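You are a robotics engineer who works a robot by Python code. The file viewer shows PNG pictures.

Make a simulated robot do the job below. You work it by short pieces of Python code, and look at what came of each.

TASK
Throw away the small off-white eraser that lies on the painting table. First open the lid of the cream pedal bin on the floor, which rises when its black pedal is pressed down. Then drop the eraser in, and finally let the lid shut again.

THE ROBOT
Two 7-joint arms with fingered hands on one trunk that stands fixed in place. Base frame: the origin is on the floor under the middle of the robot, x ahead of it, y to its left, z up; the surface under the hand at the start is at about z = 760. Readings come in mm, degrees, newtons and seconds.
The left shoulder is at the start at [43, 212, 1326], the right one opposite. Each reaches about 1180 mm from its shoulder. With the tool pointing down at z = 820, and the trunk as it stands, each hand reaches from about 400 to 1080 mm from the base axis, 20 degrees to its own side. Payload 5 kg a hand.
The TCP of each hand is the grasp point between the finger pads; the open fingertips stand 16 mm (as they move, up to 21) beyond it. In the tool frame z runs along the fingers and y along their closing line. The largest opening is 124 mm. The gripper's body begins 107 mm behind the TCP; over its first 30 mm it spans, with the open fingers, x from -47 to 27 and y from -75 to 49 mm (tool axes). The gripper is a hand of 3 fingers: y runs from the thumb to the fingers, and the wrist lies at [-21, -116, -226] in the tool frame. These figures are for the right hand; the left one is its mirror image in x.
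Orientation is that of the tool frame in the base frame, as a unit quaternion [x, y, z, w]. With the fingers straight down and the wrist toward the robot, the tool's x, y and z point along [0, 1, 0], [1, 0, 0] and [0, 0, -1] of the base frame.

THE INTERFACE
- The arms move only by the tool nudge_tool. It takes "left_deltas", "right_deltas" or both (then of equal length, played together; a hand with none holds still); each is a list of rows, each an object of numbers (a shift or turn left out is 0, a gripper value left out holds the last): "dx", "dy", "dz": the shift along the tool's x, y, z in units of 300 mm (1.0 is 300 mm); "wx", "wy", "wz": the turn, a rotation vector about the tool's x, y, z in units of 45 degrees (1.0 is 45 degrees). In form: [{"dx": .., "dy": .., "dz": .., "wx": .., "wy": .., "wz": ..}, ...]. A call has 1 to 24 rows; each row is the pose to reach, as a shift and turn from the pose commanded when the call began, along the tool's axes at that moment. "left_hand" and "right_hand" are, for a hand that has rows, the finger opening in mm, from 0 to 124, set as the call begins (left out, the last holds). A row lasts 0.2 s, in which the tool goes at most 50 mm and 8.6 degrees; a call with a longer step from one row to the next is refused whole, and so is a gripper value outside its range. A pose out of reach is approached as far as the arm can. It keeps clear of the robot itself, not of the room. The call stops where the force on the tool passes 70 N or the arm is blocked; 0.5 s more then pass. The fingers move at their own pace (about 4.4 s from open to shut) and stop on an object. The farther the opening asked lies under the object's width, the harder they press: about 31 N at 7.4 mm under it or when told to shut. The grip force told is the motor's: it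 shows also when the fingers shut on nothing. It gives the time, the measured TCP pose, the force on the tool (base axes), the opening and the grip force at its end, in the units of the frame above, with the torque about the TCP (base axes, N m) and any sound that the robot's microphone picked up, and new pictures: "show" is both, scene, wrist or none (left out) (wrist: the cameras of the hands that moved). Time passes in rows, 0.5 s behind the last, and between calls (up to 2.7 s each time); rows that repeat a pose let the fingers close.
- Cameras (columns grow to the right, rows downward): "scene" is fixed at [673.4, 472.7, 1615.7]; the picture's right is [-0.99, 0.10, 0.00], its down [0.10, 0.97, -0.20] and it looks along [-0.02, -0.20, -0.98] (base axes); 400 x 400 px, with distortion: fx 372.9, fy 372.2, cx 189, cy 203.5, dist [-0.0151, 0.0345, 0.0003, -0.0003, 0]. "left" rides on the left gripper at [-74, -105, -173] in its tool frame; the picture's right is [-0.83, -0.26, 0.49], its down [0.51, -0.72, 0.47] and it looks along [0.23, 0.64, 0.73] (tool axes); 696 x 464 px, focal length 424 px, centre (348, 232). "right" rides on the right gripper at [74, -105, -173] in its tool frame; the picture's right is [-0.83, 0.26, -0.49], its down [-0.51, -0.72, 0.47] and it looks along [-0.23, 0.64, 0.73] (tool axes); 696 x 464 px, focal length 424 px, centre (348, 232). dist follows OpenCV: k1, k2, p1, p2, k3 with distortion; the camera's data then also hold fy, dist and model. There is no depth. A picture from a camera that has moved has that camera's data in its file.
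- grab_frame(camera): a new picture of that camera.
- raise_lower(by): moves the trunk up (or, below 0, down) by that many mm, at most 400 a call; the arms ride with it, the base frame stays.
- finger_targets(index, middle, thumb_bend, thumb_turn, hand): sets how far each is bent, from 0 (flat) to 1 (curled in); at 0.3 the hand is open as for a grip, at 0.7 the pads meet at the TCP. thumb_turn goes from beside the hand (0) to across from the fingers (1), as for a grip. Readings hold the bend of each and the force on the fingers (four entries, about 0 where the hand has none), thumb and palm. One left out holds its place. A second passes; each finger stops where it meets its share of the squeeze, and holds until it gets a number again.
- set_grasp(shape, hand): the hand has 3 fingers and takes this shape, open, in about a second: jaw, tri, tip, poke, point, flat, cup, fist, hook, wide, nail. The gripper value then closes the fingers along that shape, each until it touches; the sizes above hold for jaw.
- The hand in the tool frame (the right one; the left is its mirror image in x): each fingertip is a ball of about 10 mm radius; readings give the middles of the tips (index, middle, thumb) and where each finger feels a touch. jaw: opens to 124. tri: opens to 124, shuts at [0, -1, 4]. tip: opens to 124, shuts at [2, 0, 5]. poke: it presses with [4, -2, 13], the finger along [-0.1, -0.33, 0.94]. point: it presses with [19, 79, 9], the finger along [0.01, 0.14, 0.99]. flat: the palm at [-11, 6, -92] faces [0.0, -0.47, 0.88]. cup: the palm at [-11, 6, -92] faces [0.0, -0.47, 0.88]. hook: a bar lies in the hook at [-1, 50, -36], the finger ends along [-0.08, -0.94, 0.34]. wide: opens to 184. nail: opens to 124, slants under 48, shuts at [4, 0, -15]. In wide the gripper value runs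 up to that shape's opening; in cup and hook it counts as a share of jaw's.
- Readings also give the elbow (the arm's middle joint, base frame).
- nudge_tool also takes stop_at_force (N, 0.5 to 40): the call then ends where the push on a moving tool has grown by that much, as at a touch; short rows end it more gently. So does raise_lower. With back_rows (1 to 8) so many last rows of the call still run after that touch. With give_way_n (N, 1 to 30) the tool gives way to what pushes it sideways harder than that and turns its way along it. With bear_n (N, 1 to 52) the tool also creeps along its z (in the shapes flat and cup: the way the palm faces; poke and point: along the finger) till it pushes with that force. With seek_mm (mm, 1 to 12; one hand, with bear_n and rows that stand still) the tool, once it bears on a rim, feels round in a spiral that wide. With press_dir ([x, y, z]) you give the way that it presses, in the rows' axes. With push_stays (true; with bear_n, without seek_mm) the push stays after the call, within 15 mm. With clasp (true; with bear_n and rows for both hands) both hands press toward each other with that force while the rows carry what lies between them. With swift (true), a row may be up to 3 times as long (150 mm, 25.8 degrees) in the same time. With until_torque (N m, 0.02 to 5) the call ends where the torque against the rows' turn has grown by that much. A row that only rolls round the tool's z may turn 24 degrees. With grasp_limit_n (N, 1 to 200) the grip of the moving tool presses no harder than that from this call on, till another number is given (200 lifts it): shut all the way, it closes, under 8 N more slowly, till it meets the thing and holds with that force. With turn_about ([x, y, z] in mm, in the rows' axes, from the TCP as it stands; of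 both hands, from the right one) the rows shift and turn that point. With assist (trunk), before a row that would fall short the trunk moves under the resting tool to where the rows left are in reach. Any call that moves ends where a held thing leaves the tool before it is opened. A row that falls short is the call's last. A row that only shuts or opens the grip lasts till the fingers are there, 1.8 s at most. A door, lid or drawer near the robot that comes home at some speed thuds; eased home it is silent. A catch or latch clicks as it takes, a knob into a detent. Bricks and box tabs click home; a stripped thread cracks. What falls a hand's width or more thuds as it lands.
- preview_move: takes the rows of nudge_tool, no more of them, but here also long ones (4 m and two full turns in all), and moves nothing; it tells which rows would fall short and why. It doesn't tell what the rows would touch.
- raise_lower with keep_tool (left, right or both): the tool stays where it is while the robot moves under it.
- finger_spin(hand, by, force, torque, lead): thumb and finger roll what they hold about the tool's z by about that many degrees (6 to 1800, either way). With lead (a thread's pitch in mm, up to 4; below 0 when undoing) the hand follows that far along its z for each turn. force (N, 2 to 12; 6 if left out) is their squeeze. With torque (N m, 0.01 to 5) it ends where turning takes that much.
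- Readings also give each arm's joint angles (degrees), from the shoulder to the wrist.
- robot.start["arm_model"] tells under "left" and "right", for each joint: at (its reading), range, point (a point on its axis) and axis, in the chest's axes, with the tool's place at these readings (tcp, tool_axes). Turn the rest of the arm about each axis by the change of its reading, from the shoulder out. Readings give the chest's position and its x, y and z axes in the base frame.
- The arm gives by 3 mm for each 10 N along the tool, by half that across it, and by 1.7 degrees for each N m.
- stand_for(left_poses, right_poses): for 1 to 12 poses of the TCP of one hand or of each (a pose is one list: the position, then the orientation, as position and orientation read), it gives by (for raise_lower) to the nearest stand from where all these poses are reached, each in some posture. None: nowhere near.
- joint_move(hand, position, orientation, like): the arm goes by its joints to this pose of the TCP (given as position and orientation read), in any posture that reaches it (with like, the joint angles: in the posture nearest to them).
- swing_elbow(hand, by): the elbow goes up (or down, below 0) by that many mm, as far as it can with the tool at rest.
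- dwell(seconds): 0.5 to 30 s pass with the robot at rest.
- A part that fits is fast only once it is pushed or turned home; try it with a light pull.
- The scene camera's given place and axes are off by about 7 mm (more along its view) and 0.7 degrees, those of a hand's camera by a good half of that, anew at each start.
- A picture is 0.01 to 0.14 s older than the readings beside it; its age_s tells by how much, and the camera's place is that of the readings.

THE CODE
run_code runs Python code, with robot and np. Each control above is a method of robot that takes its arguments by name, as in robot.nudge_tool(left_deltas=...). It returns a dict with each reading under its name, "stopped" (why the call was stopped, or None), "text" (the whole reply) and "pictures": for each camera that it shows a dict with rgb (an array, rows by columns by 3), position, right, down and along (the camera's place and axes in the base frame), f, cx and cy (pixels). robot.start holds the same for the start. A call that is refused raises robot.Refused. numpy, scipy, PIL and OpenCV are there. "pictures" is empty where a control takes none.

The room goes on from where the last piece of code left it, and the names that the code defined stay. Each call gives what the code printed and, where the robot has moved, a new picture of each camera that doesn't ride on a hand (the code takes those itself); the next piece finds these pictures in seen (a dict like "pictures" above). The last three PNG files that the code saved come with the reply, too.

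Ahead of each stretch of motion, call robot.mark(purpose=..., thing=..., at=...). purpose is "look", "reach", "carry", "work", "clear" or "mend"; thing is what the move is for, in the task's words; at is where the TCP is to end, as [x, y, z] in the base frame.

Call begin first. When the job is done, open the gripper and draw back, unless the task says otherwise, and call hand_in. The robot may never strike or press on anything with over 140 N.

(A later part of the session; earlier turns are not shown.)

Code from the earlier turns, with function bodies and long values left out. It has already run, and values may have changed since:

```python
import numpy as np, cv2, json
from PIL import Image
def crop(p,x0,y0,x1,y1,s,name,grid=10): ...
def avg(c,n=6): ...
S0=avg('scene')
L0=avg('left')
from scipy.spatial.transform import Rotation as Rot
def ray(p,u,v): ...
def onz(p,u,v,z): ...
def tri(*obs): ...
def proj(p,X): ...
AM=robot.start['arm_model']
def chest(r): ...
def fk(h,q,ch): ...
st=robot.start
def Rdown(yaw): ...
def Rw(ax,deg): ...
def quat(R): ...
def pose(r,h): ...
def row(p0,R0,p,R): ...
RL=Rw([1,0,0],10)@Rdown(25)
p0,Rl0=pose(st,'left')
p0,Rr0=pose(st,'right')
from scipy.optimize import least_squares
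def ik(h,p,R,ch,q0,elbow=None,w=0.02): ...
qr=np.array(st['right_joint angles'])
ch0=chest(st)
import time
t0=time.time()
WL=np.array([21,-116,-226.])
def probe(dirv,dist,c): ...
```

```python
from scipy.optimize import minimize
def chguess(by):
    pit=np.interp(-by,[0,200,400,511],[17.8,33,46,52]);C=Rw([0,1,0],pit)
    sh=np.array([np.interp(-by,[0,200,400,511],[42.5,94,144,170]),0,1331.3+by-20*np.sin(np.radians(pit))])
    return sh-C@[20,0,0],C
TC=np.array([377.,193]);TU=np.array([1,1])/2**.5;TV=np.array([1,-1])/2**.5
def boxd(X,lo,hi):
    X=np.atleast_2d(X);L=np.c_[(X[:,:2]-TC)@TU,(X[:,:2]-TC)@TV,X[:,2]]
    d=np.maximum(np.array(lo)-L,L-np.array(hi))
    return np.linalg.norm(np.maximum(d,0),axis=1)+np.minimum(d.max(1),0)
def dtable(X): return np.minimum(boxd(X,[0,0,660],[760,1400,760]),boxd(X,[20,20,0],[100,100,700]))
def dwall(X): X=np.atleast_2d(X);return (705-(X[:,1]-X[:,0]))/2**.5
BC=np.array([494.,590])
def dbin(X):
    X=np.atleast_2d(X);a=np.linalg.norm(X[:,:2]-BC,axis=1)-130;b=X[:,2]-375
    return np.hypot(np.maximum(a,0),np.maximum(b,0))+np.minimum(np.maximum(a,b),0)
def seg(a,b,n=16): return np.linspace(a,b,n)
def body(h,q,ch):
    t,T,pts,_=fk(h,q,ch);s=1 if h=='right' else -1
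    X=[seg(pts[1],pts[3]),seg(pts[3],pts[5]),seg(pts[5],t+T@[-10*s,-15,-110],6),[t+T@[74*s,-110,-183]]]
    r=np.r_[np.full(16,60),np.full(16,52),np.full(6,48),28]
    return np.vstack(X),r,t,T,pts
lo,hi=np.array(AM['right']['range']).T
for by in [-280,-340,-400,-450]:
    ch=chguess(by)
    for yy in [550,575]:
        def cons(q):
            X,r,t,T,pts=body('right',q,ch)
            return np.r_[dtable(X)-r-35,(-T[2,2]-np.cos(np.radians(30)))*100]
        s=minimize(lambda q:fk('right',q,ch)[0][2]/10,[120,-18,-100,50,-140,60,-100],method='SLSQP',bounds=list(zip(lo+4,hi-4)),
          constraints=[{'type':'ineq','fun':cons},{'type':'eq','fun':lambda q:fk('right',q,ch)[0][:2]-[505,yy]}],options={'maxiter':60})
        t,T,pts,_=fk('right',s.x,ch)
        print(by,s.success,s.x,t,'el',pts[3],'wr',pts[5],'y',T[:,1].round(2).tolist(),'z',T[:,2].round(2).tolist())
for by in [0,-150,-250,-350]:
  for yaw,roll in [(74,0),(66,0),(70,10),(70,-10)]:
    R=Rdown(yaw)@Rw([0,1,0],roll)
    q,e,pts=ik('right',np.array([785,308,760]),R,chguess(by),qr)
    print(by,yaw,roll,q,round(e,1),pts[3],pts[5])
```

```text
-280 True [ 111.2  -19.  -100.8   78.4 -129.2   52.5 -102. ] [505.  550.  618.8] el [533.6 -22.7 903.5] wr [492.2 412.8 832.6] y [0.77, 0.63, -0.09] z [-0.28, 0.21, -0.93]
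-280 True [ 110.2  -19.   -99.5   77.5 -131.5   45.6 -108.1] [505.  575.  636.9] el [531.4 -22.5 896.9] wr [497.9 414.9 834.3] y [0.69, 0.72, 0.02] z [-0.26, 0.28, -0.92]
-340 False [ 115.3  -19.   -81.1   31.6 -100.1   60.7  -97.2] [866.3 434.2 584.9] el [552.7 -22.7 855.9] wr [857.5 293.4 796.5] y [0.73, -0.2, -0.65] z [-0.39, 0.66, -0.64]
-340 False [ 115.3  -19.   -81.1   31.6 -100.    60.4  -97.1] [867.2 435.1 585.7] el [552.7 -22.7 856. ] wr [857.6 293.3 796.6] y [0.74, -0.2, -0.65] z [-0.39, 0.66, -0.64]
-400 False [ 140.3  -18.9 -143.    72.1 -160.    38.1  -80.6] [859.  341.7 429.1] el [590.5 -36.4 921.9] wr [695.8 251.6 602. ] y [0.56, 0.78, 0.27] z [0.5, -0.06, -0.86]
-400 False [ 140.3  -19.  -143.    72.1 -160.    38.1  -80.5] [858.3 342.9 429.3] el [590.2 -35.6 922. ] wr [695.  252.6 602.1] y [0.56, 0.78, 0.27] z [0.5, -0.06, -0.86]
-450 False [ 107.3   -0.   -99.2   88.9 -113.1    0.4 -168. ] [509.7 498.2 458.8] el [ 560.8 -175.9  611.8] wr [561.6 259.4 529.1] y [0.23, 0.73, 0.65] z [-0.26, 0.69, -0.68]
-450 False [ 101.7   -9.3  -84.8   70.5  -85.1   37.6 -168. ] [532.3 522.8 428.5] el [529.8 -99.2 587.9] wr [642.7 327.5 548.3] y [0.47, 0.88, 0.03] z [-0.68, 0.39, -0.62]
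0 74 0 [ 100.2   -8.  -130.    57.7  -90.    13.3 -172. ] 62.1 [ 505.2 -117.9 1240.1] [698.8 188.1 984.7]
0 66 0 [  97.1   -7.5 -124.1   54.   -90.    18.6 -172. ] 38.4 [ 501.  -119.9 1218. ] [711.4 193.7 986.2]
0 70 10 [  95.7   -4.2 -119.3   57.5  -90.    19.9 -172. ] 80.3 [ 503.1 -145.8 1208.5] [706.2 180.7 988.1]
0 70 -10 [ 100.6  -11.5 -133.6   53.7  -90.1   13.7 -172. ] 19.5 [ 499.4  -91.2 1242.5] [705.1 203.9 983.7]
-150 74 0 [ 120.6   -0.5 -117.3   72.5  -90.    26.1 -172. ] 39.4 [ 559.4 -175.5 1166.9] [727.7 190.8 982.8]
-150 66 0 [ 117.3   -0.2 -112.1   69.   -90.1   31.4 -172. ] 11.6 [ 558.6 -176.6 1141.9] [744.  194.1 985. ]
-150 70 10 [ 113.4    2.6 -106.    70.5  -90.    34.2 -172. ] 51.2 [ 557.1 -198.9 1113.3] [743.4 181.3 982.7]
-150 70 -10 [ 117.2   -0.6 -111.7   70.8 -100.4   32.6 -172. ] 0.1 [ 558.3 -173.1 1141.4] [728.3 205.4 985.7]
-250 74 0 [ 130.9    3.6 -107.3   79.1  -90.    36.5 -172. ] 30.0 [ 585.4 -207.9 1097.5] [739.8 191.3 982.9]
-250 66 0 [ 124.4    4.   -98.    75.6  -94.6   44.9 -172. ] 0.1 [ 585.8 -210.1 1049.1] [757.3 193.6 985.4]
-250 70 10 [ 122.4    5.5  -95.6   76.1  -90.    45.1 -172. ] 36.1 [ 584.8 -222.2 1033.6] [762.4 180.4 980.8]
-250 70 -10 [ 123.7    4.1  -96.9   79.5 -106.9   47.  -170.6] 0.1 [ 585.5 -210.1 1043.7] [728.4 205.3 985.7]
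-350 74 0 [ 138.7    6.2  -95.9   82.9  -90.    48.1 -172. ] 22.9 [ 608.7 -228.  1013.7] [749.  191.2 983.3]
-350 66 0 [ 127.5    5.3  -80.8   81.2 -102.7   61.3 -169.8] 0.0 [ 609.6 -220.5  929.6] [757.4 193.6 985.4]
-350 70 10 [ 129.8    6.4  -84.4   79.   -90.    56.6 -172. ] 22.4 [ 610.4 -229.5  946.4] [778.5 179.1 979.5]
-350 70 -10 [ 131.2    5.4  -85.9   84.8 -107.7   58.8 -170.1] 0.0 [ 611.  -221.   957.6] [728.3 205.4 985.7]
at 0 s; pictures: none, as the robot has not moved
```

```python
from scipy.spatial.transform import Slerp
from scipy.interpolate import CubicSpline
for p,c in [(L0,[(457.5,29),(469.5,23.5),(476,41.5),(462.5,48)]),(S0,[(123.3,212),(124.5,204.2),(142.5,207.3),(141.2,215)])]:
    X=np.array([onz(p,*uv,772) for uv in c]);d=X[0]+X[1]-X[2]-X[3];print(X.mean(0),np.degrees(np.arctan2(d[1],d[0])),np.linalg.norm(d)/2,np.linalg.norm(X[0]+X[3]-X[1]-X[2])/2)
for uv in [(294,399),(333,343),(351,316),(388,263)]:
    X=onz(S0,*uv,0);print(X,X[1]-X[0])
def bez(ps,s):
    ps=[np.array(p,float) for p in ps]
    while len(ps)>1: ps=[a+(b-a)*s for a,b in zip(ps[:-1],ps[1:])]
    return ps[0]
def path(ps,R0,R1,n,rot_end=1.0):
    sl=Slerp([0,1],Rot.from_matrix([R0,R1]));o=[]
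    for i in range(1,n+1):
        u=i/n;s=0.4*u+0.6*(3*u*u-2*u**3)
        o.append((bez(ps,s),sl(min(1,s/rot_end)).as_matrix()))
    return o
def sim(h,pp,q,ch,every=1):
    q=np.array(q,float)
    for i,(p,R) in enumerate(pp):
        q,e,pts=ik(h,p,R,ch,q);X,r,t,T,pts=body(h,q,ch)
        if i%every==0 or i==len(pp)-1: print(p,q,round(e,1),'el',pts[3],'wall %.0f table %.0f bin %.0f'%((dwall(X)-r).min(),(dtable(X)-r).min(),(dbin(X)-r).min()))
    return q
RP=Rw([np.cos(.12),np.sin(.12),0],15)@Rdown(7)@Rw([1,0,0],-10)
print(RP.round(2).tolist(),(RP@[0.1,-.33,.94]).round(2).tolist())
pl,Rl=pose(st,'left')
pp=path([pl,[445,425,900],[440,405,720]],Rl,RP,12)
q=sim('left',pp,st['left_joint angles'],ch0)
for by in [-100,-200,-300]: q=sim('left',[(np.array([440,405,720+by]),RP)],q,chguess(by))
q=sim('left',path([[440,405,420],[470,400,200],[510,436,90]],RP,RP,6)+[(np.array([510,436,25]),RP)],q,chguess(-300))
print(robot.preview_move(left_deltas=[row(pl,Rl,*x) for x in pp])['text'])
```

```text
[793.6 310.3 772. ] -15.864895931932296 44.10997155739833 17.779987583285024
[785.6 302.8 772. ] -15.723955772141535 42.1616988345815 18.32656568412902
[304.5 983.7   0. ] 679.2540146620343
[110.8 790.5   0. ] 679.7169650563386
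[ 16.7 692.8   0. ] 676.0677819731534
[-182.7  493.4   -0. ] 676.1804705458854
[[-0.12, 0.98, 0.14], [0.96, 0.08, 0.27], [0.26, 0.17, -0.95]] [-0.2, 0.33, -0.92]
[377.7 512.6 970.4] [ -5.1  28.2  46.5 136.7  51.5 -91.4  -5.6] 0.0 el [-93.8 460.1 938.1] wall 47 table 354 bin 658
[386.6 500.7 959.1] [ -4.9  27.1  43.5 137.4  47.8 -89.8  -5. ] 0.0 el [-93.2 451.  932.2] wall 54 table 336 bin 646
[396.8 486.7 943.7] [ -4.7  25.5  39.9 138.   43.1 -87.6  -4.6] 0.0 el [-93.5 438.3 924.9] wall 62 table 313 bin 631
[407.3 471.9 924.2] [ -4.7  23.5  35.8 138.2  37.6 -84.8  -4.5] 0.0 el [-95.4 421.7 916.5] wall 73 table 286 bin 611
[417.  457.4 900.9] [ -5.   21.2  31.7 137.9  31.6 -81.4  -4.6] 0.0 el [-99.2 401.6 908.1] wall 84 table 256 bin 588
[425.3 444.  874.4] [ -5.5  18.5  27.7 137.   25.5 -77.4  -5.1] 0.0 el [-105.3  378.8  900.5] wall 96 table 224 bin 562
[431.8 432.4 845.5] [ -6.2  15.7  24.3 135.4  19.8 -72.7  -5.7] 0.0 el [-112.9  354.7  894.4] wall 108 table 192 bin 534
[436.3 422.9 815.5] [ -7.   12.9  21.4 133.2  14.7 -67.7  -6.3] 0.0 el [-121.1  331.   890.2] wall 119 table 161 bin 504
[439.  415.6 785.9] [ -7.7  10.4  19.3 130.7  10.4 -62.6  -6.7] 0.0 el [-128.7  309.4  887.8] wall 129 table 133 bin 475
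[440.1 410.4 758.7] [ -8.4   8.3  17.8 128.1   6.9 -57.9  -7.1] 0.0 el [-134.7  291.   886.4] wall 137 table 109 bin 449
[440.3 407.  736. ] [ -8.8   6.6  16.9 125.8   4.2 -53.9  -7.2] 0.0 el [-138.8  276.7  885.8] wall 145 table 92 bin 427
[440. 405. 720.] [ -9.    5.5  16.4 124.    2.5 -51.1  -7.3] 0.0 el [-141.2  267.1  885.4] wall 150 table 82 bin 411
[440 405 620] [ -5.    5.7  16.7 126.1   2.9 -49.9  -6.4] 0.0 el [-142.5  269.9  795.6] wall 147 table 64 bin 314
[440 405 520] [ -1.1   6.   17.1 128.1   3.4 -48.4  -5.5] 0.0 el [-143.4  272.1  707.9] wall 145 table 70 bin 219
[440 405 420] [  1.9   6.1  17.6 129.7   3.8 -46.6  -4.7] 0.0 el [-143.8  273.2  621.9] wall 144 table 95 bin 129
[446.8 404.4 372.5] [  3.4   5.1  16.3 123.3   2.3 -41.4  -5.1] 0.0 el [-133.4  264.1  613.9] wall 157 table 89 bin 89
[458.2 405.5 302.1] [  6.6   4.1  15.2 113.    0.6 -33.8  -5.5] 0.0 el [-110.8  255.5  599.7] wall 180 table 82 bin 45
[472.5 410.2 227.5] [ 11.1   3.8  14.6 100.8  -0.6 -25.9  -5.8] 0.0 el [-76.9 252.6 582.5] wall 206 table 75 bin 30
[487.7 418.6 162.7] [ 16.2   4.3  14.3  88.6  -1.2 -18.8  -6. ] 0.0 el [-37.5 256.2 567.2] wall 231 table 70 bin 19
[501.2 428.5 115.8] [ 20.7   5.2  14.2  78.4  -1.4 -13.2  -6.1] 0.0 el [ -1.  263.6 556.9] wall 251 table 68 bin 7
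[510. 436.  90.] [23.7  6.  13.9 72.  -1.3 -9.8 -6.1] 0.0 el [ 23.3 270.2 552.1] wall 264 table 67 bin -2
[510 436  25] [30.2  6.1 14.4 55.6 -2.3  0.3 -7. ] 0.0 el [ 76.3 271.2 544.4] wall 301 table 67 bin -2
every row is in reach
left fingertips at the last pose, as now bent (base frame): [[512.0, 403.0, 726.0], [509.0, 427.0, 732.0], [370.0, 400.0, 706.0]]
at 0 s; pictures: scene
```

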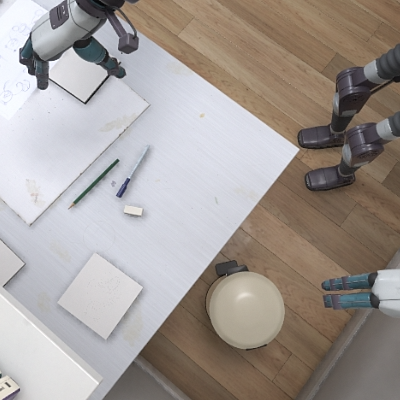

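```python
def show(r,hs=('left','right')):
    print('t',r.get('time_s'),'stopped',r['stopped'],'chest',r['chest position'],'pitch %.1f'%np.degrees(np.arcsin(r['chest axes'][2][0])))
    for h in hs:
        X,rr,t,T,pts=body(h,r[h+'_joint angles'],chest(r))
        print(' ',h,r[h+'_position'],'F',r[h+'_contact_force'],'w',r[h+'_gripper_width'],'g',r[h+'_grasp_force'],'q',r[h+'_joint angles'],'el',r[h+'_elbow'],'wall %.0f table %.0f'%((dwall(X)-rr).min(),(dtable(X)-rr).min()))
        print('   tips',r[h+'_fingertips'],'ff',r[h+'_finger forces'])
last=st
def go(h,pp,**kw):
    global last
    p0,R0=pose(last,h)
    r=robot.nudge_tool(**{h+'_deltas':[row(p0,R0,*x) for x in pp]},**kw)
    last={**last,**r};show(last,(h,));return r
robot.mark(purpose='reach',thing='black pedal of the bin',at=[440,405,720])
r=robot.set_grasp(shape='poke',hand='left');last={**last,**r};show(last,('left',))
r=go('left',pp[:4])
if r['stopped'] is None and dwall(np.array(r['left_elbow']))[0]>112:
    r=go('left',pp[4:],show='wrist')
    L1=r['pictures']['left'];Image.fromarray(L1['rgb']).save('a.png')
```

```text
t 1.6 stopped None chest [23.2, -0.3, 1331.3] pitch 17.8
  left [371.0, 521.3, 977.7] F [-0.8, 0.5, 0.4] w 0.0 g 0.0 q [-5.4, 28.8, 48.6, 136.1, 54.1, -92.4, -6.2] el [-93.0, 466.4, 943.1] wall 42 table 366
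   tips [[-4.3, 4.0, 5.0], [14.0, -2.1, -49.7], [-17.1, -2.8, -44.3]] ff [0.0, 0.0, 0.0, 0.0, 0.0, 0.1]
t 2.9 stopped None chest [23.4, -0.5, 1331.4] pitch 17.8
  left [407.8, 471.5, 926.0] F [0.9, 0.1, 0.4] w 0.0 g 0.1 q [-4.9, 24.2, 35.6, 138.2, 37.9, -84.9, -3.9] el [-96.9, 426.6, 918.6] wall 69 table 286
   tips [[-5.5, 0.4, 4.4], [13.1, -3.5, -56.7], [-8.9, -4.8, -49.3]] ff [0.0, 0.0, 0.0, 0.0, 0.0, 0.1]
t 5.0 stopped None chest [23.9, 0.2, 1331.8] pitch 17.9
  left [439.4, 404.0, 718.6] F [0.3, -0.1, -0.5] w 0.0 g 0.0 q [-11.0, 12.8, 11.9, 123.8, -0.5, -50.2, 3.4] el [-150.2, 323.8, 903.2] wall 102 table 81
   tips [[-5.5, 0.4, 4.4], [13.1, -3.5, -56.7], [-8.9, -4.8, -49.3]] ff [0.0, 0.0, 0.1, 0.0, 0.0, 0.0]
at 5 s; pictures: scene, a.png
```

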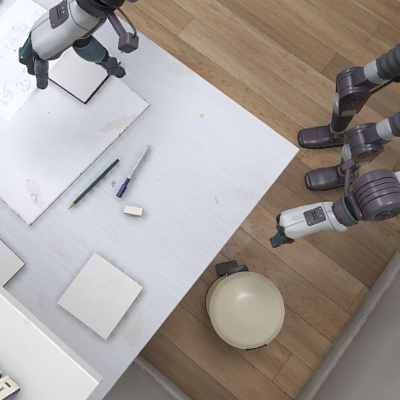

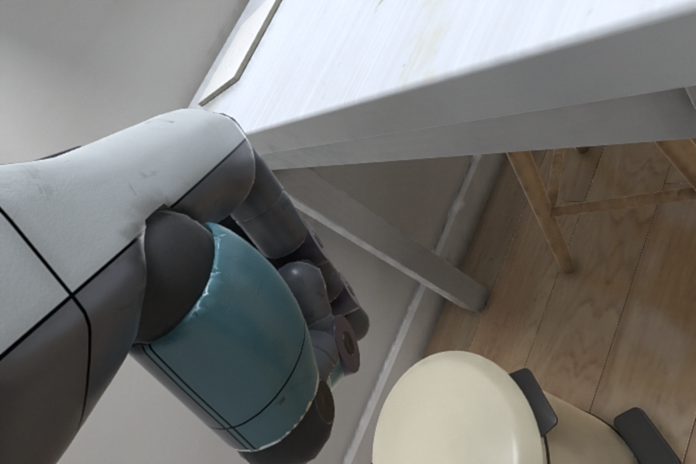

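```python
robot.mark(purpose='reach',thing='black pedal of the bin',at=[440,404,419])
r=robot.raise_lower(by=-300,keep_tool='right');last={**last,**r};show(last);print(r['text'][:300])
L2=avg('left',4);Image.fromarray(L2['rgb']).resize((1392,928),Image.LANCZOS).save('a.png')
S1=avg('scene',4);Image.fromarray(S1['rgb']).resize((1000,1000),Image.LANCZOS).save('b.png')
```

```text
t 10.1 stopped None chest [99.1, 0.0, 1035.1] pitch 39.4
  left [441.0, 404.7, 420.1] F [0.3, 0.3, 0.3] w 0.0 g 0.1 q [0.9, 12.2, 13.9, 128.9, -0.7, -46.6, 5.1] el [-149.1, 322.2, 636.1] wall 107 table 93
   tips [[-5.5, 0.4, 4.4], [13.1, -3.5, -56.7], [-8.9, -4.8, -49.3]] ff [0.1, 0.1, 0.0, 0.0, 0.0, 0.1]
  right [844.4, 87.6, 1007.9] F [0.2, -0.3, -0.4] w 123.4 g 0.1 q [144.0, 19.1, -84.0, 89.0, -111.1, 88.0, -110.8] el [559.4, -334.6, 1140.3] wall 669 table 311
   tips [[8.8, 70.6, 4.7], [-16.7, 71.8, 5.6], [0.1, -72.2, 2.2]] ff [0.1, 0.0, 0.0, 0.1, 0.0, 0.0]
time_s: 10.1
left_position: [441.0, 404.7, 420.1]
left_orientation: [0.66, 0.735, 0.151, -0.041]
left_contact_force: [0.3, 0.3, 0.3]
left_torque: [0.02, 0.01, 0.03]
left_gripper_width: 0.0
left_grasp_force: 0.1
left_shape: poke
left_bend: [0.71, 0.93, 1.0, 1.0]
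left_finger forces: [0.1, 0.1, 0.0, 0.
at 10 s; pictures: scene, a.png, b.png
```

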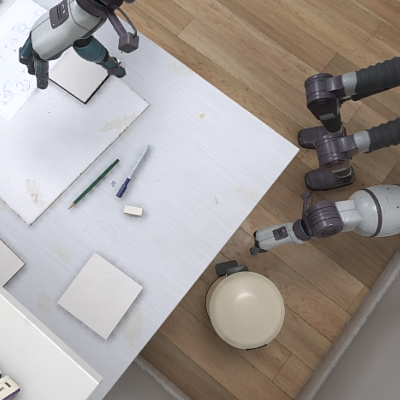

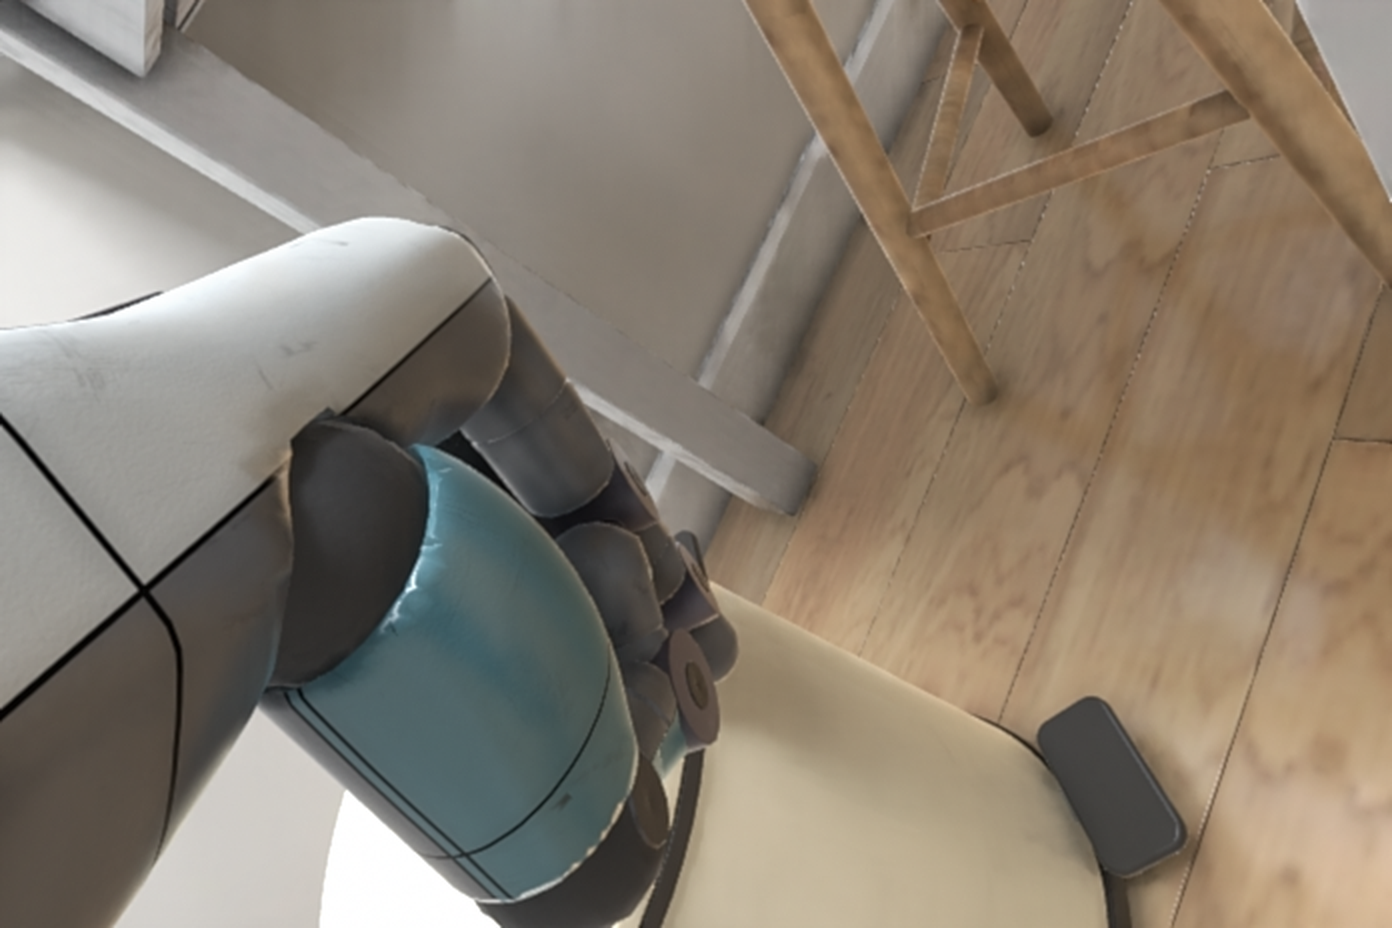

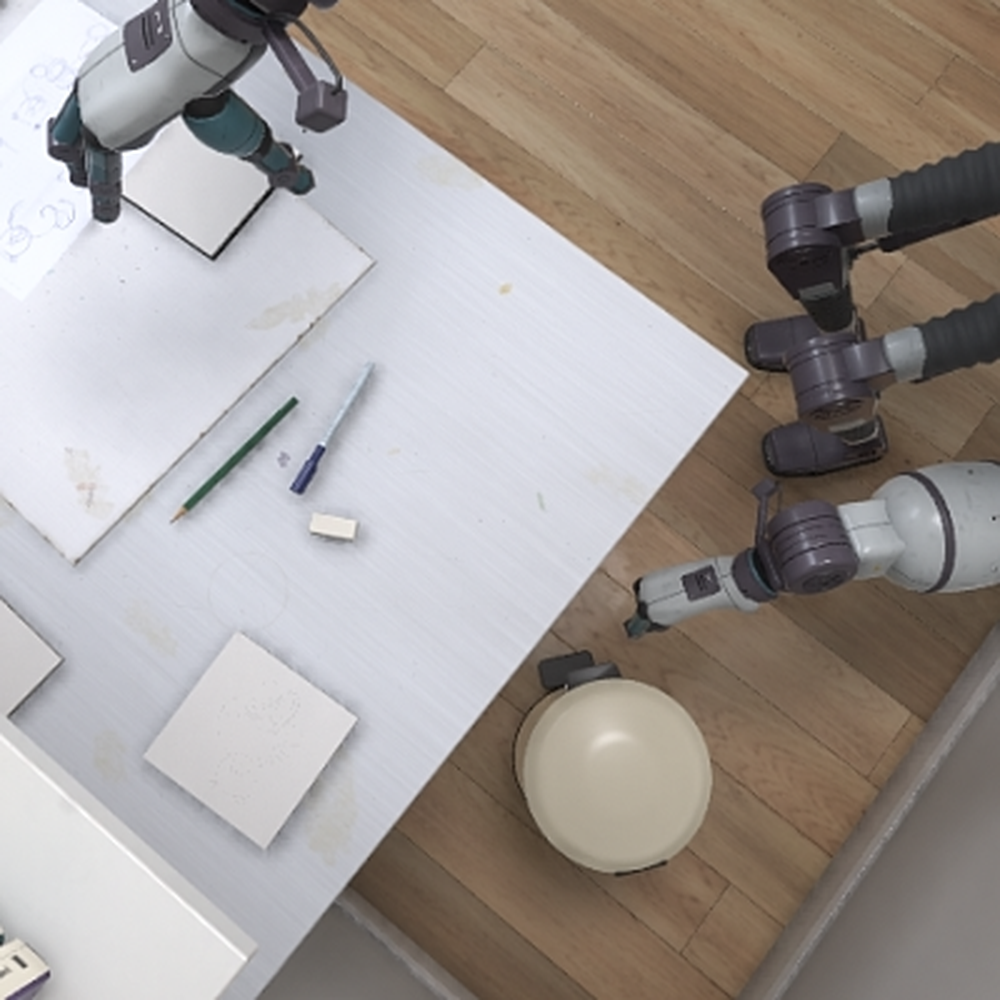

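```python
crop(L2,505,335,610,450,8,'a.png',5)
crop(L0,525,350,585,415,14,'b.png',5)
crop(L1,600,395,696,464,10,'c.png',5)
```

```text
at 10 s; pictures: a.png, b.png, c.png
```

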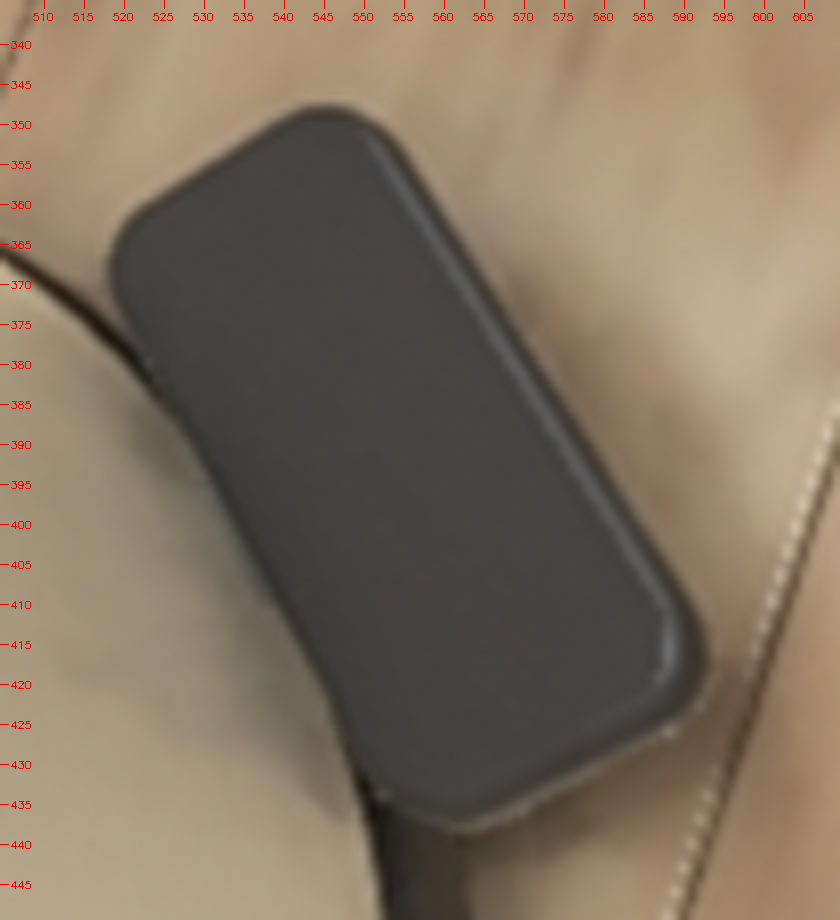

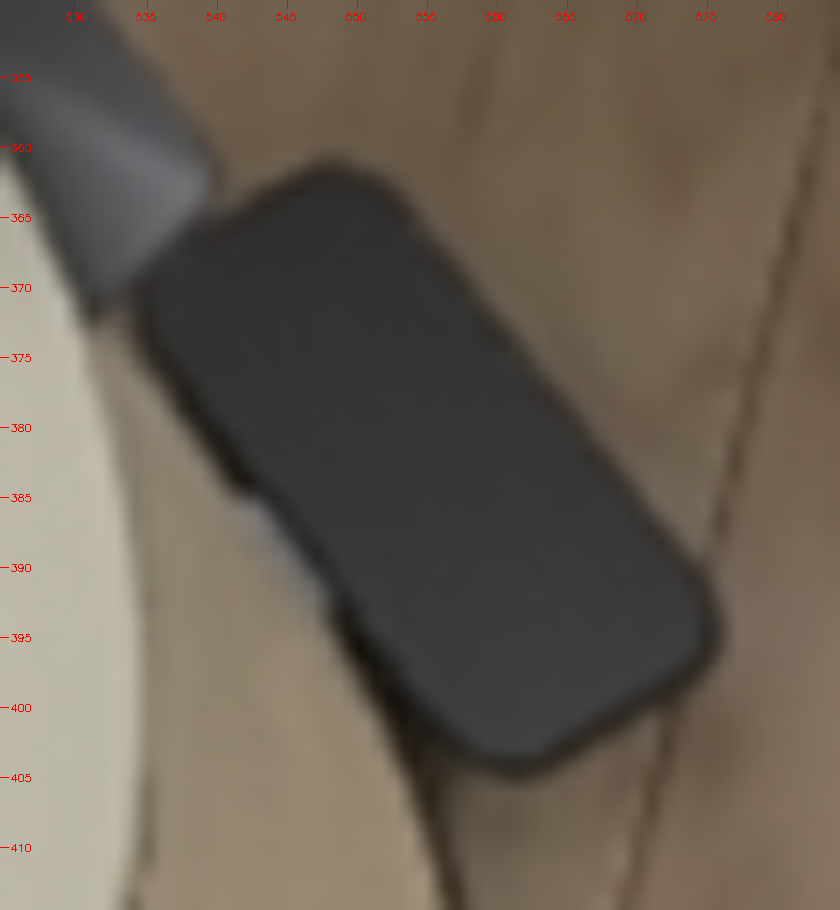

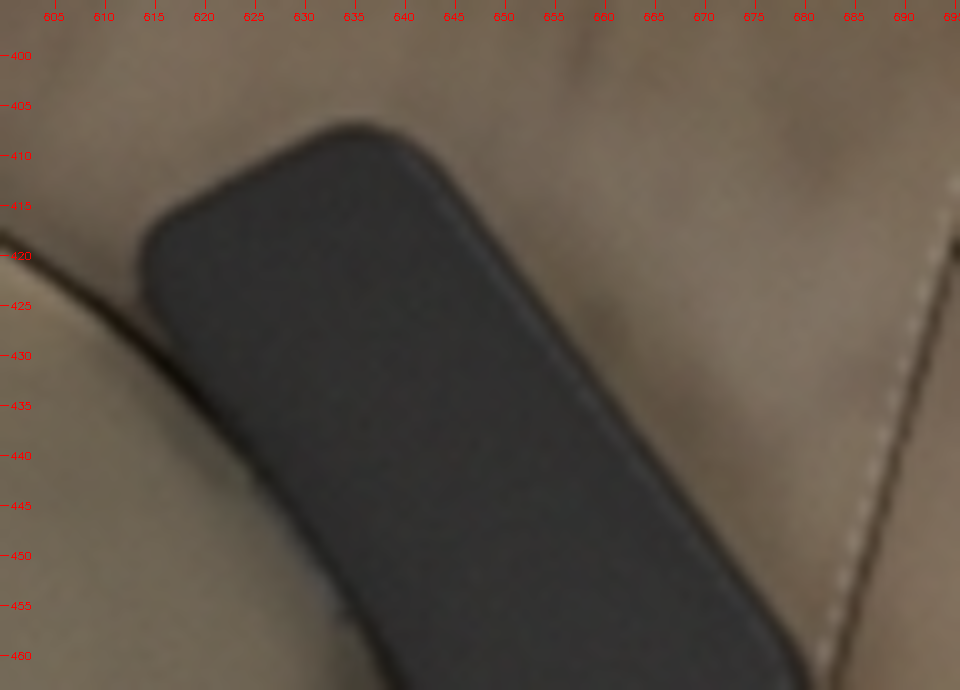

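```python
obs={'ff':[(L2,548,344.5),(L0,550,359),(L1,637.5,404.3),(S0,214.2,264.5)],
'bf':[(L2,515.8,364),(L0,532,369.5),(L1,611,418.5),(S0,217.3,276.5)],
'fn':[(L2,596,420),(L0,578,395.5),(S0,235.5,259)]}
for k,o in obs.items():
    print(k,tri(*o),tri(*o[:-1]),tri(o[0],o[-1]))
    for z in [30,40,50]: print('    ',z,[onz(*x,z)[:2] for x in o])
print('stool foot',tri((L2,491,201),(L0,496,271),(L1,567,273)),'leg',tri((L2,397,258),(L0,427,300),(L1,478,312)))
print('floor joint',tri((L2,668,219.5),(L0,599,296.5)),onz(L2,668,219.5,0),onz(L0,599,296.5,0))
```

```text
ff (array([563. , 430.5,  55.2]), [2.1, 4.1, 3.3, 6.5]) (array([567.7, 434.9,  41.1]), [1.1, 0.5, 1.6]) (array([562. , 426.6,  55.9]), [3.1, 3.1])
     30 [array([572.9, 437.2]), array([570.6, 434.3]), array([571.3, 438.7]), array([561.8, 423.2])]
     40 [array([568.1, 434.1]), array([567.9, 434.4]), array([568.2, 436.8]), array([562.5, 423.5])]
     50 [array([563.3, 431.1]), array([565.2, 434.5]), array([565.1, 434.8]), array([563.2, 423.8])]
bf (array([557.7, 477.8,  54.3]), [2.5, 4.8, 1.7, 4.2]) (array([563.9, 482.9,  37.2]), [1.0, 0.4, 1.3]) (array([556.2, 474.3,  55.4]), [0.6, 0.6])
     30 [array([567.8, 484.9]), array([566.2, 482.9]), array([565.2, 485.7]), array([554.7, 473.8])]
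     40 [array([563.1, 480.9]), array([563.5, 482.6]), array([562.2, 483.2]), array([555.4, 473.8])]
     50 [array([558.4, 477. ]), array([560.9, 482.3]), array([559.2, 480.6]), array([556.2, 473.8])]
fn (array([471.9, 418.1,  51.7]), [1.3, 6.8, 7.5]) (array([476.3, 424.3,  32. ]), [0.3, 0.3]) (array([471.1, 413.9,  58. ]), [3.8, 3.8])
     30 [array([477.1, 424.8]), array([476.4, 424.4]), array([469.8, 409.8])]
     40 [array([474.2, 422. ]), array([474.5, 424.6]), array([471.1, 410.2])]
     50 [array([471.2, 419.2]), array([472.7, 424.8]), array([472.4, 410.6])]
stool foot (array([852.7, 431.9,   6.6]), [2.8, 1.9, 2.7]) leg (array([877.8, 649.4,   2.8]), [2.6, 2.7, 4.5])
floor joint (array([664.1, 252.3,  -2.6]), [1.7, 1.7]) [663.4 250.9   0. ] [662.4 254.3  -0. ]
at 10 s; pictures: none, as the robot has not moved
```

```python
TIP=np.array([-5.5,0.4,4.4])
hov=np.array([509,439,80])-RP@TIP
pl,Rl=pose(last,'left')
pp=path([pl,[480,400,220],hov],Rl,RP,12)
print(robot.preview_move(left_deltas=[row(pl,Rl,*x) for x in pp]+[row(pl,Rl,hov-[0,0,65],RP)])['text'])
robot.mark(purpose='reach',thing='black pedal of the bin',at=hov.tolist())
r=go('left',pp)
L3=avg('left',4);im=L3['rgb'].copy()
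im=cv2.resize(im,None,fx=2,fy=2,interpolation=cv2.INTER_CUBIC)
pl,Rl=pose(last,'left')
for X in [(567.7,434.5,40),(563.3,482,40),(474.5,423,40),(509,443,40),pl+Rl@TIP]:
    u=proj(L3,X)*2+.5;cv2.circle(im,(int(u[0]),int(u[1])),3,(255,0,0),-1)
Image.fromarray(im).save('a.png');print(pl+Rl@TIP)
```

```text
every row is in reach
left fingertips at the last pose, as now bent (base frame): [[512.0, 440.0, 14.0], [496.0, 440.0, 76.0], [499.0, 421.0, 63.0]]
t 13.0 stopped None chest [98.7, -0.3, 1033.6] pitch 39.4
  left [508.0, 443.8, 83.6] F [0.4, 0.2, 0.0] w 0.0 g 0.1 q [24.2, 9.6, 9.6, 69.2, -16.3, -8.3, 13.9] el [23.4, 296.5, 557.9] wall 246 table 75
   tips [[-5.5, 0.4, 4.4], [13.1, -3.5, -56.7], [-8.9, -4.8, -49.3]] ff [0.1, 0.1, 0.0, 0.0, 0.0, 0.0]
[509.7 439.8  78.1]
at 13 s; pictures: scene, a.png
```

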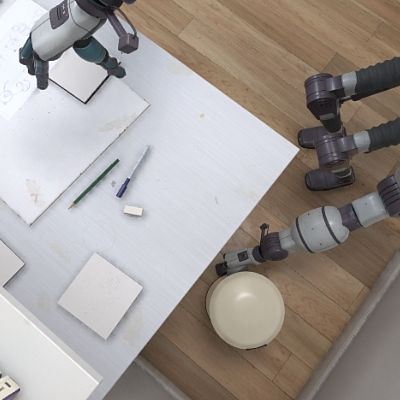

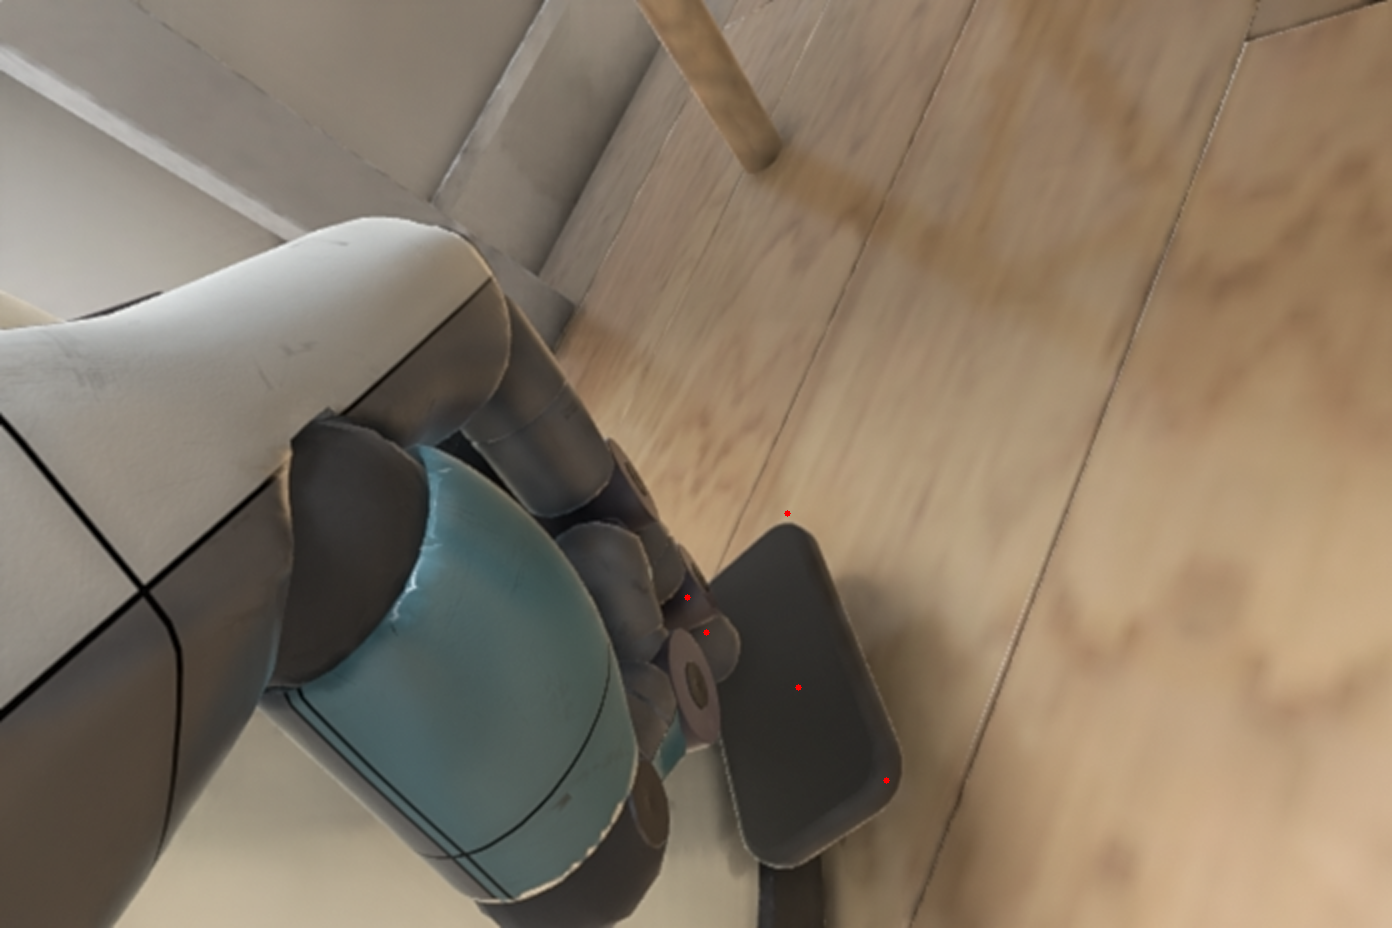

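```python
pl,Rl=pose(last,'left')
zs=[73,68,63,58,53]+list(np.arange(50,19,-3.))
pp=[(np.array([509.5,440+min(i+1,4)*0.5,z])-RP@TIP,RP) for i,z in enumerate(zs)]
robot.mark(purpose='work',thing='black pedal of the bin',at=pp[-1][0].tolist())
r=go('left',pp,stop_at_force=25,show='both')
print(r['text'][-400:])
pl,Rl=pose(last,'left');print(pl+Rl@np.array(last['left_fingertips'][0]))
Image.fromarray(r['pictures']['left']['rgb']).save('a.png')
crop(r['pictures']['scene'],180,220,340,400,5,'b.png')
```

```text
t 16.7 stopped None chest [98.4, -0.9, 1033.1] pitch 39.4
  left [511.3, 445.3, 31.2] F [-2.5, -0.6, 11.2] w 0.0 g 0.0 q [30.4, 7.3, 13.5, 55.2, -19.4, 0.2, 11.6] el [74.6, 281.2, 545.8] wall 293 table 74
   tips [[-5.5, 0.4, 4.4], [13.1, -3.5, -56.7], [-8.1, -4.9, -49.3]] ff [10.9, 0.1, 0.1, 0.0, 0.0, 0.0]
.6, 4.7], [-16.7, 71.8, 5.6], [0.1, -72.2, 2.2]]
right_joint angles: [144.1, 19.1, -84.0, 89.0, -111.0, 88.1, -110.9]
right_elbow: [559.1, -337.0, 1143.8]
left joints allow a turn about the tool's z of: [310.0, -10.0]
trunk travel left (down, up): [-211.0, 352.0]
chest position: [98.4, -0.9, 1033.1]
chest axes: [[0.7728, 0.0004, -0.6346], [0.0, 1.0, 0.0006], [0.6346, -0.0004, 0.7728]]
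heard: click
[513.  441.3  25.7]
at 17 s; pictures: scene, a.png, b.png
```

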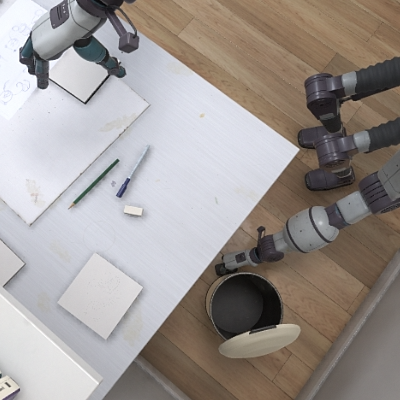

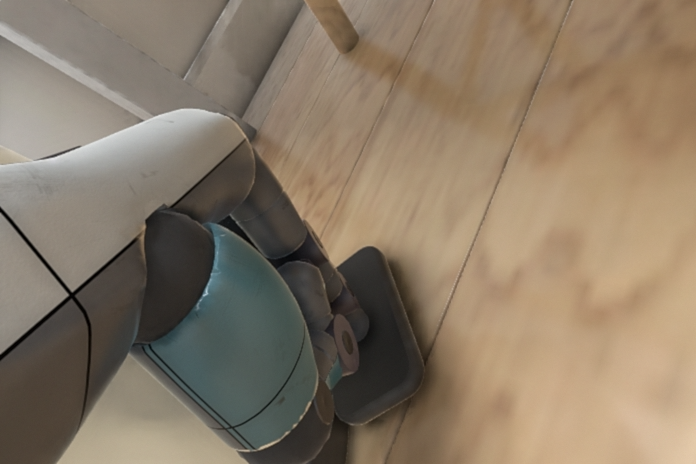

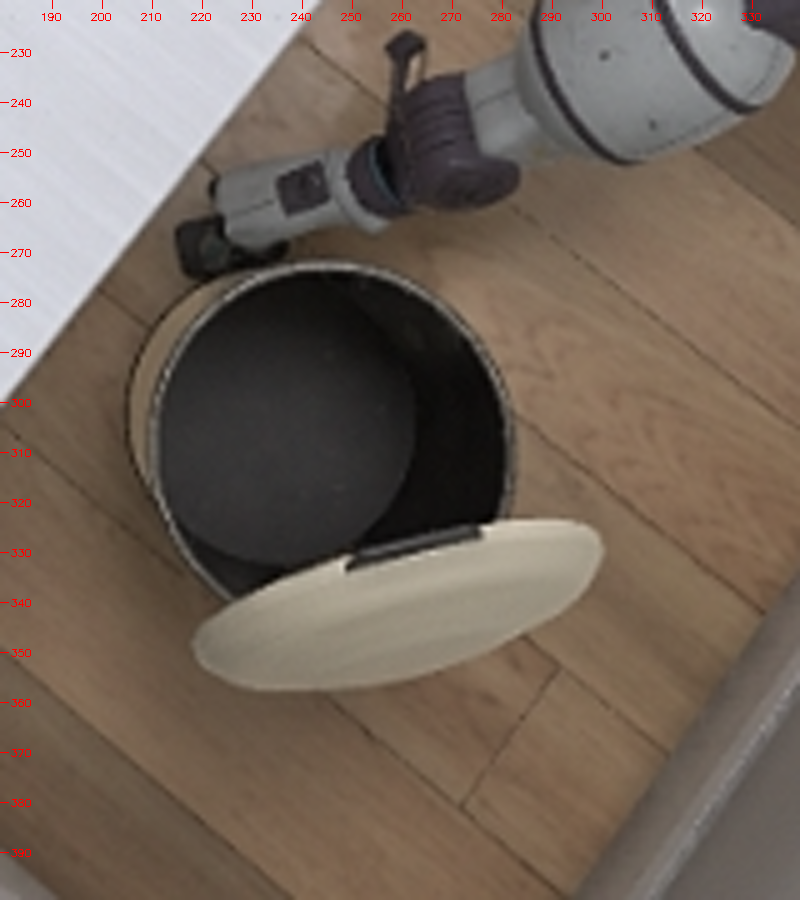

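```python
S2=avg('scene',4);crop(S2,180,220,340,400,5,'b.png')
for hz in [330,350,370]:
    H=onz(S0,256,347,hz);T0=onz(S0,235.5,266.5,hz);Lr=np.linalg.norm(T0-H)
    zs=np.arange(450,700,1.);X=np.array([onz(S2,262,327.5,z) for z in zs]);i=np.argmin(abs(np.linalg.norm(X-H,axis=1)-Lr))
    print(H,T0,round(Lr),X[i],np.degrees(np.arcsin((X[i,2]-hz)/Lr)),'rim centre',onz(S2,246,308.5,hz))
ch=chest(last);qr=np.array(last['right_joint angles']);pr,Rr=pose(last,'right')
for yaw,roll in [(74,0),(70,0),(66,0),(62,0),(70,-5),(66,-5)]:
    R=Rdown(yaw)@Rw([0,1,0],roll)
    q,e,pts=ik('right',np.array([790,308,757]),R,ch,qr)
    print(yaw,roll,q,round(e,1),pts[3],pts[5])
    print('   ',robot.preview_move(right_deltas=[row(pr,Rr,[790,308,830],R),row(pr,Rr,[790,308,752],R)])['text'][:150])
```

```text
[478.2 711.8 330. ] [511.6 446.8 330. ] 267 [493.4 618.2 580. ] 69.41623320396202 rim centre [494.4 587.7 330. ]
[481.2 708.  350. ] [514.1 447.2 350. ] 263 [496.2 616.  596. ] 69.34749202902678 rim centre [497.2 585.9 350. ]
[484.2 704.3 370. ] [516.6 447.6 370. ] 259 [499.  613.7 612. ] 69.27677225053446 rim centre [500.  584.1 370. ]
74 0 [ 134.9    4.7 -102.6   80.2  -90.    41.3 -172. ] 30.4 [ 592.  -216.9 1058.6] [745.  191.3 979.6]
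    right hand would fall short: row 1, 2 (row 1: joint 7 at its end (1 is at the shoulder); short by 35.0 mm and 9.0 degrees; another posture of the arm 
70 0 [ 133.5    4.5 -100.6   78.4  -90.    43.6 -172. ] 14.8 [ 592.8 -214.9 1047.7] [754.2 192.4 981.2]
    right hand would fall short: row 1, 2 (row 1: joint 7 at its end (1 is at the shoulder); short by 19.0 mm and 5.0 degrees; another posture of the arm 
66 0 [ 127.3    4.6  -91.8   76.8  -96.4   50.9 -172. ] 0.1 [ 593.2 -215.6 1001.7] [762.3 193.6 982.4]
    every row is in reach
right fingertips at the last pose, as now bent (base frame): [[811.0, 377.0, 747.0], [834.0, 368.0, 746.0], [761.0, 243.0, 749.0
62 0 [ 122.8    4.7  -85.5   78.  -105.2   56.3 -166.8] 0.0 [ 590.7 -215.7  967.7] [754.5 195.8 982.4]
    every row is in reach
right fingertips at the last pose, as now bent (base frame): [[815.0, 376.0, 747.0], [838.0, 365.0, 746.0], [756.0, 245.0, 749.0
70 -5 [ 136.8    3.3 -104.9   79.   -90.2   40.9 -172. ] 4.2 [ 590.6 -205.9 1072.9] [747.2 198.8 982.8]
    right hand would fall short: row 1, 2 (row 1: joint 7 at its end (1 is at the shoulder); short by 9.0 mm and 2.0 degrees; another posture of the arm r
66 -5 [ 124.2    4.5  -87.5   79.2 -106.6   55.3 -169.8] 0.0 [ 591.7 -214.4  978.1] [744.3 201.6 983.4]
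    every row is in reach
right fingertips at the last pose, as now bent (base frame): [[811.0, 377.0, 746.0], [834.0, 368.0, 747.0], [761.0, 243.0, 749.0
at 17 s; pictures: scene, b.png
```

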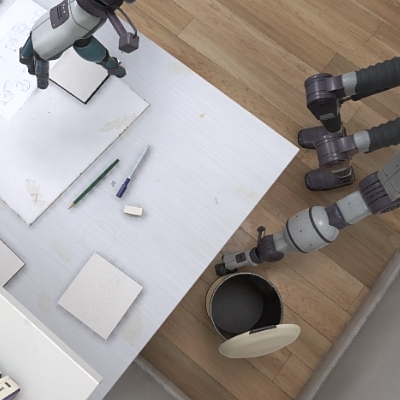

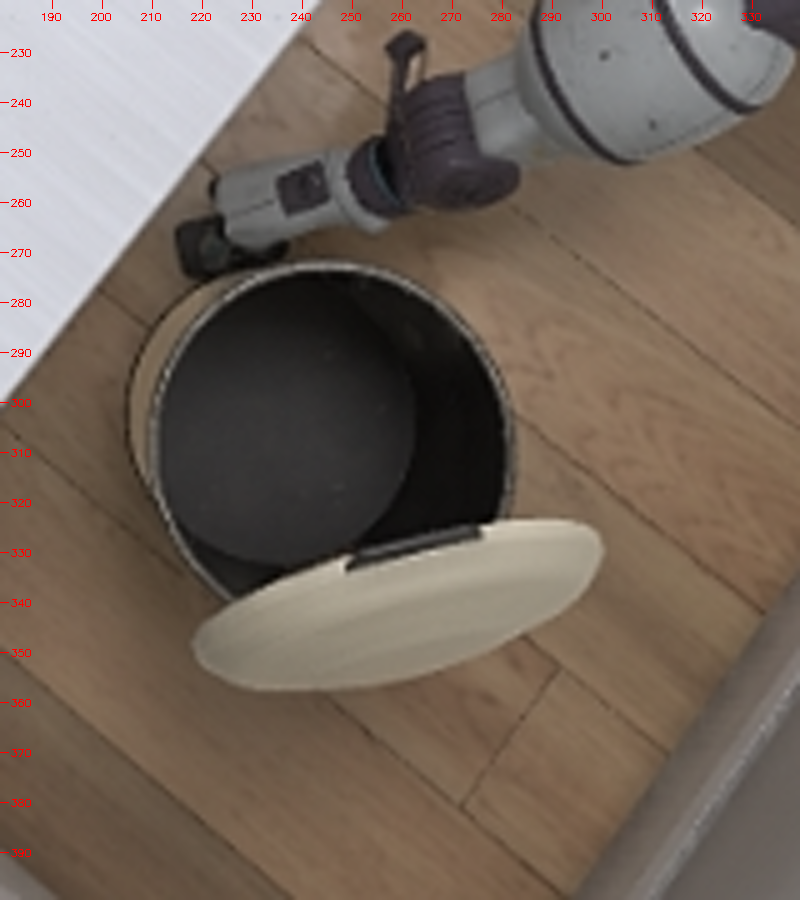

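```python
RG=Rdown(64)
robot.mark(purpose='reach',thing='off-white eraser',at=[793,306,815])
r=robot.set_grasp(shape='nail',hand='right');last={**last,**r};show(last,('right',))
pr,Rr=pose(last,'right')
pp=path([pr,[803,285,960],[793,306,815]],Rr,RG,15)
r=go('right',pp,right_hand=36);show(last,('left',))
R1=avg('right',4);S3=avg('scene',3)
def overlay(p,Xs,name,s=2):
    im=cv2.resize(p['rgb'],None,fx=s,fy=s,interpolation=cv2.INTER_CUBIC)
    for X in Xs:
        u=(proj(p,X)+.5)*s;cv2.circle(im,(int(u[0]),int(u[1])),3,(255,0,0),-1)
    Image.fromarray(im).save(name)
pr,Rr=pose(last,'right');tips=[pr+Rr@np.array(t) for t in last['right_fingertips']];print(tips)
overlay(R1,tips+[(790,308,772)],'a.png')
```

```text
t 17.6 stopped None chest [98.3, -0.9, 1033.1] pitch 39.4
  right [844.4, 86.9, 1007.6] F [1.2, -0.2, 0.7] w 116.5 g 0.0 q [144.1, 19.1, -84.0, 89.0, -111.1, 88.1, -110.8] el [561.1, -335.3, 1145.1] wall 669 table 310
   tips [[0.2, 71.0, 3.0], [-12.5, -4.8, -54.9], [0.1, -72.2, 2.2]] ff [0.0, 0.0, 0.0, 0.0, 0.1, 0.0]
t 21.9 stopped None chest [98.3, -1.0, 1033.2] pitch 39.4
  right [792.5, 305.0, 815.6] F [0.3, 0.3, 0.1] w 34.8 g 0.1 q [126.2, 4.8, -83.0, 77.5, -100.4, 59.2, -170.3] el [593.7, -215.3, 997.0] wall 669 table 117
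   tips [[4.3, 28.3, -14.2], [-12.5, -4.3, -57.1], [2.6, -28.8, -16.0]] ff [0.1, 0.0, 0.0, 0.0, 0.1, 0.1]
t 21.9 stopped None chest [98.3, -1.0, 1033.2] pitch 39.4
  left [511.0, 444.9, 31.3] F [-4.1, -0.3, 10.3] w 0.0 g 0.0 q [30.4, 7.3, 13.5, 55.3, -19.4, 0.1, 11.6] el [76.1, 280.6, 548.4] wall 293 table 74
   tips [[-3.4, 1.5, 5.0], [13.1, -3.5, -56.7], [-9.0, -4.5, -50.3]] ff [10.3, 0.0, 0.0, 0.0, 0.0, 0.1]
[array([801.1, 332.3, 829.9]), array([801.9, 295.5, 872.7]), array([777.6, 280.2, 831.6])]
at 22 s; pictures: scene, a.png
```

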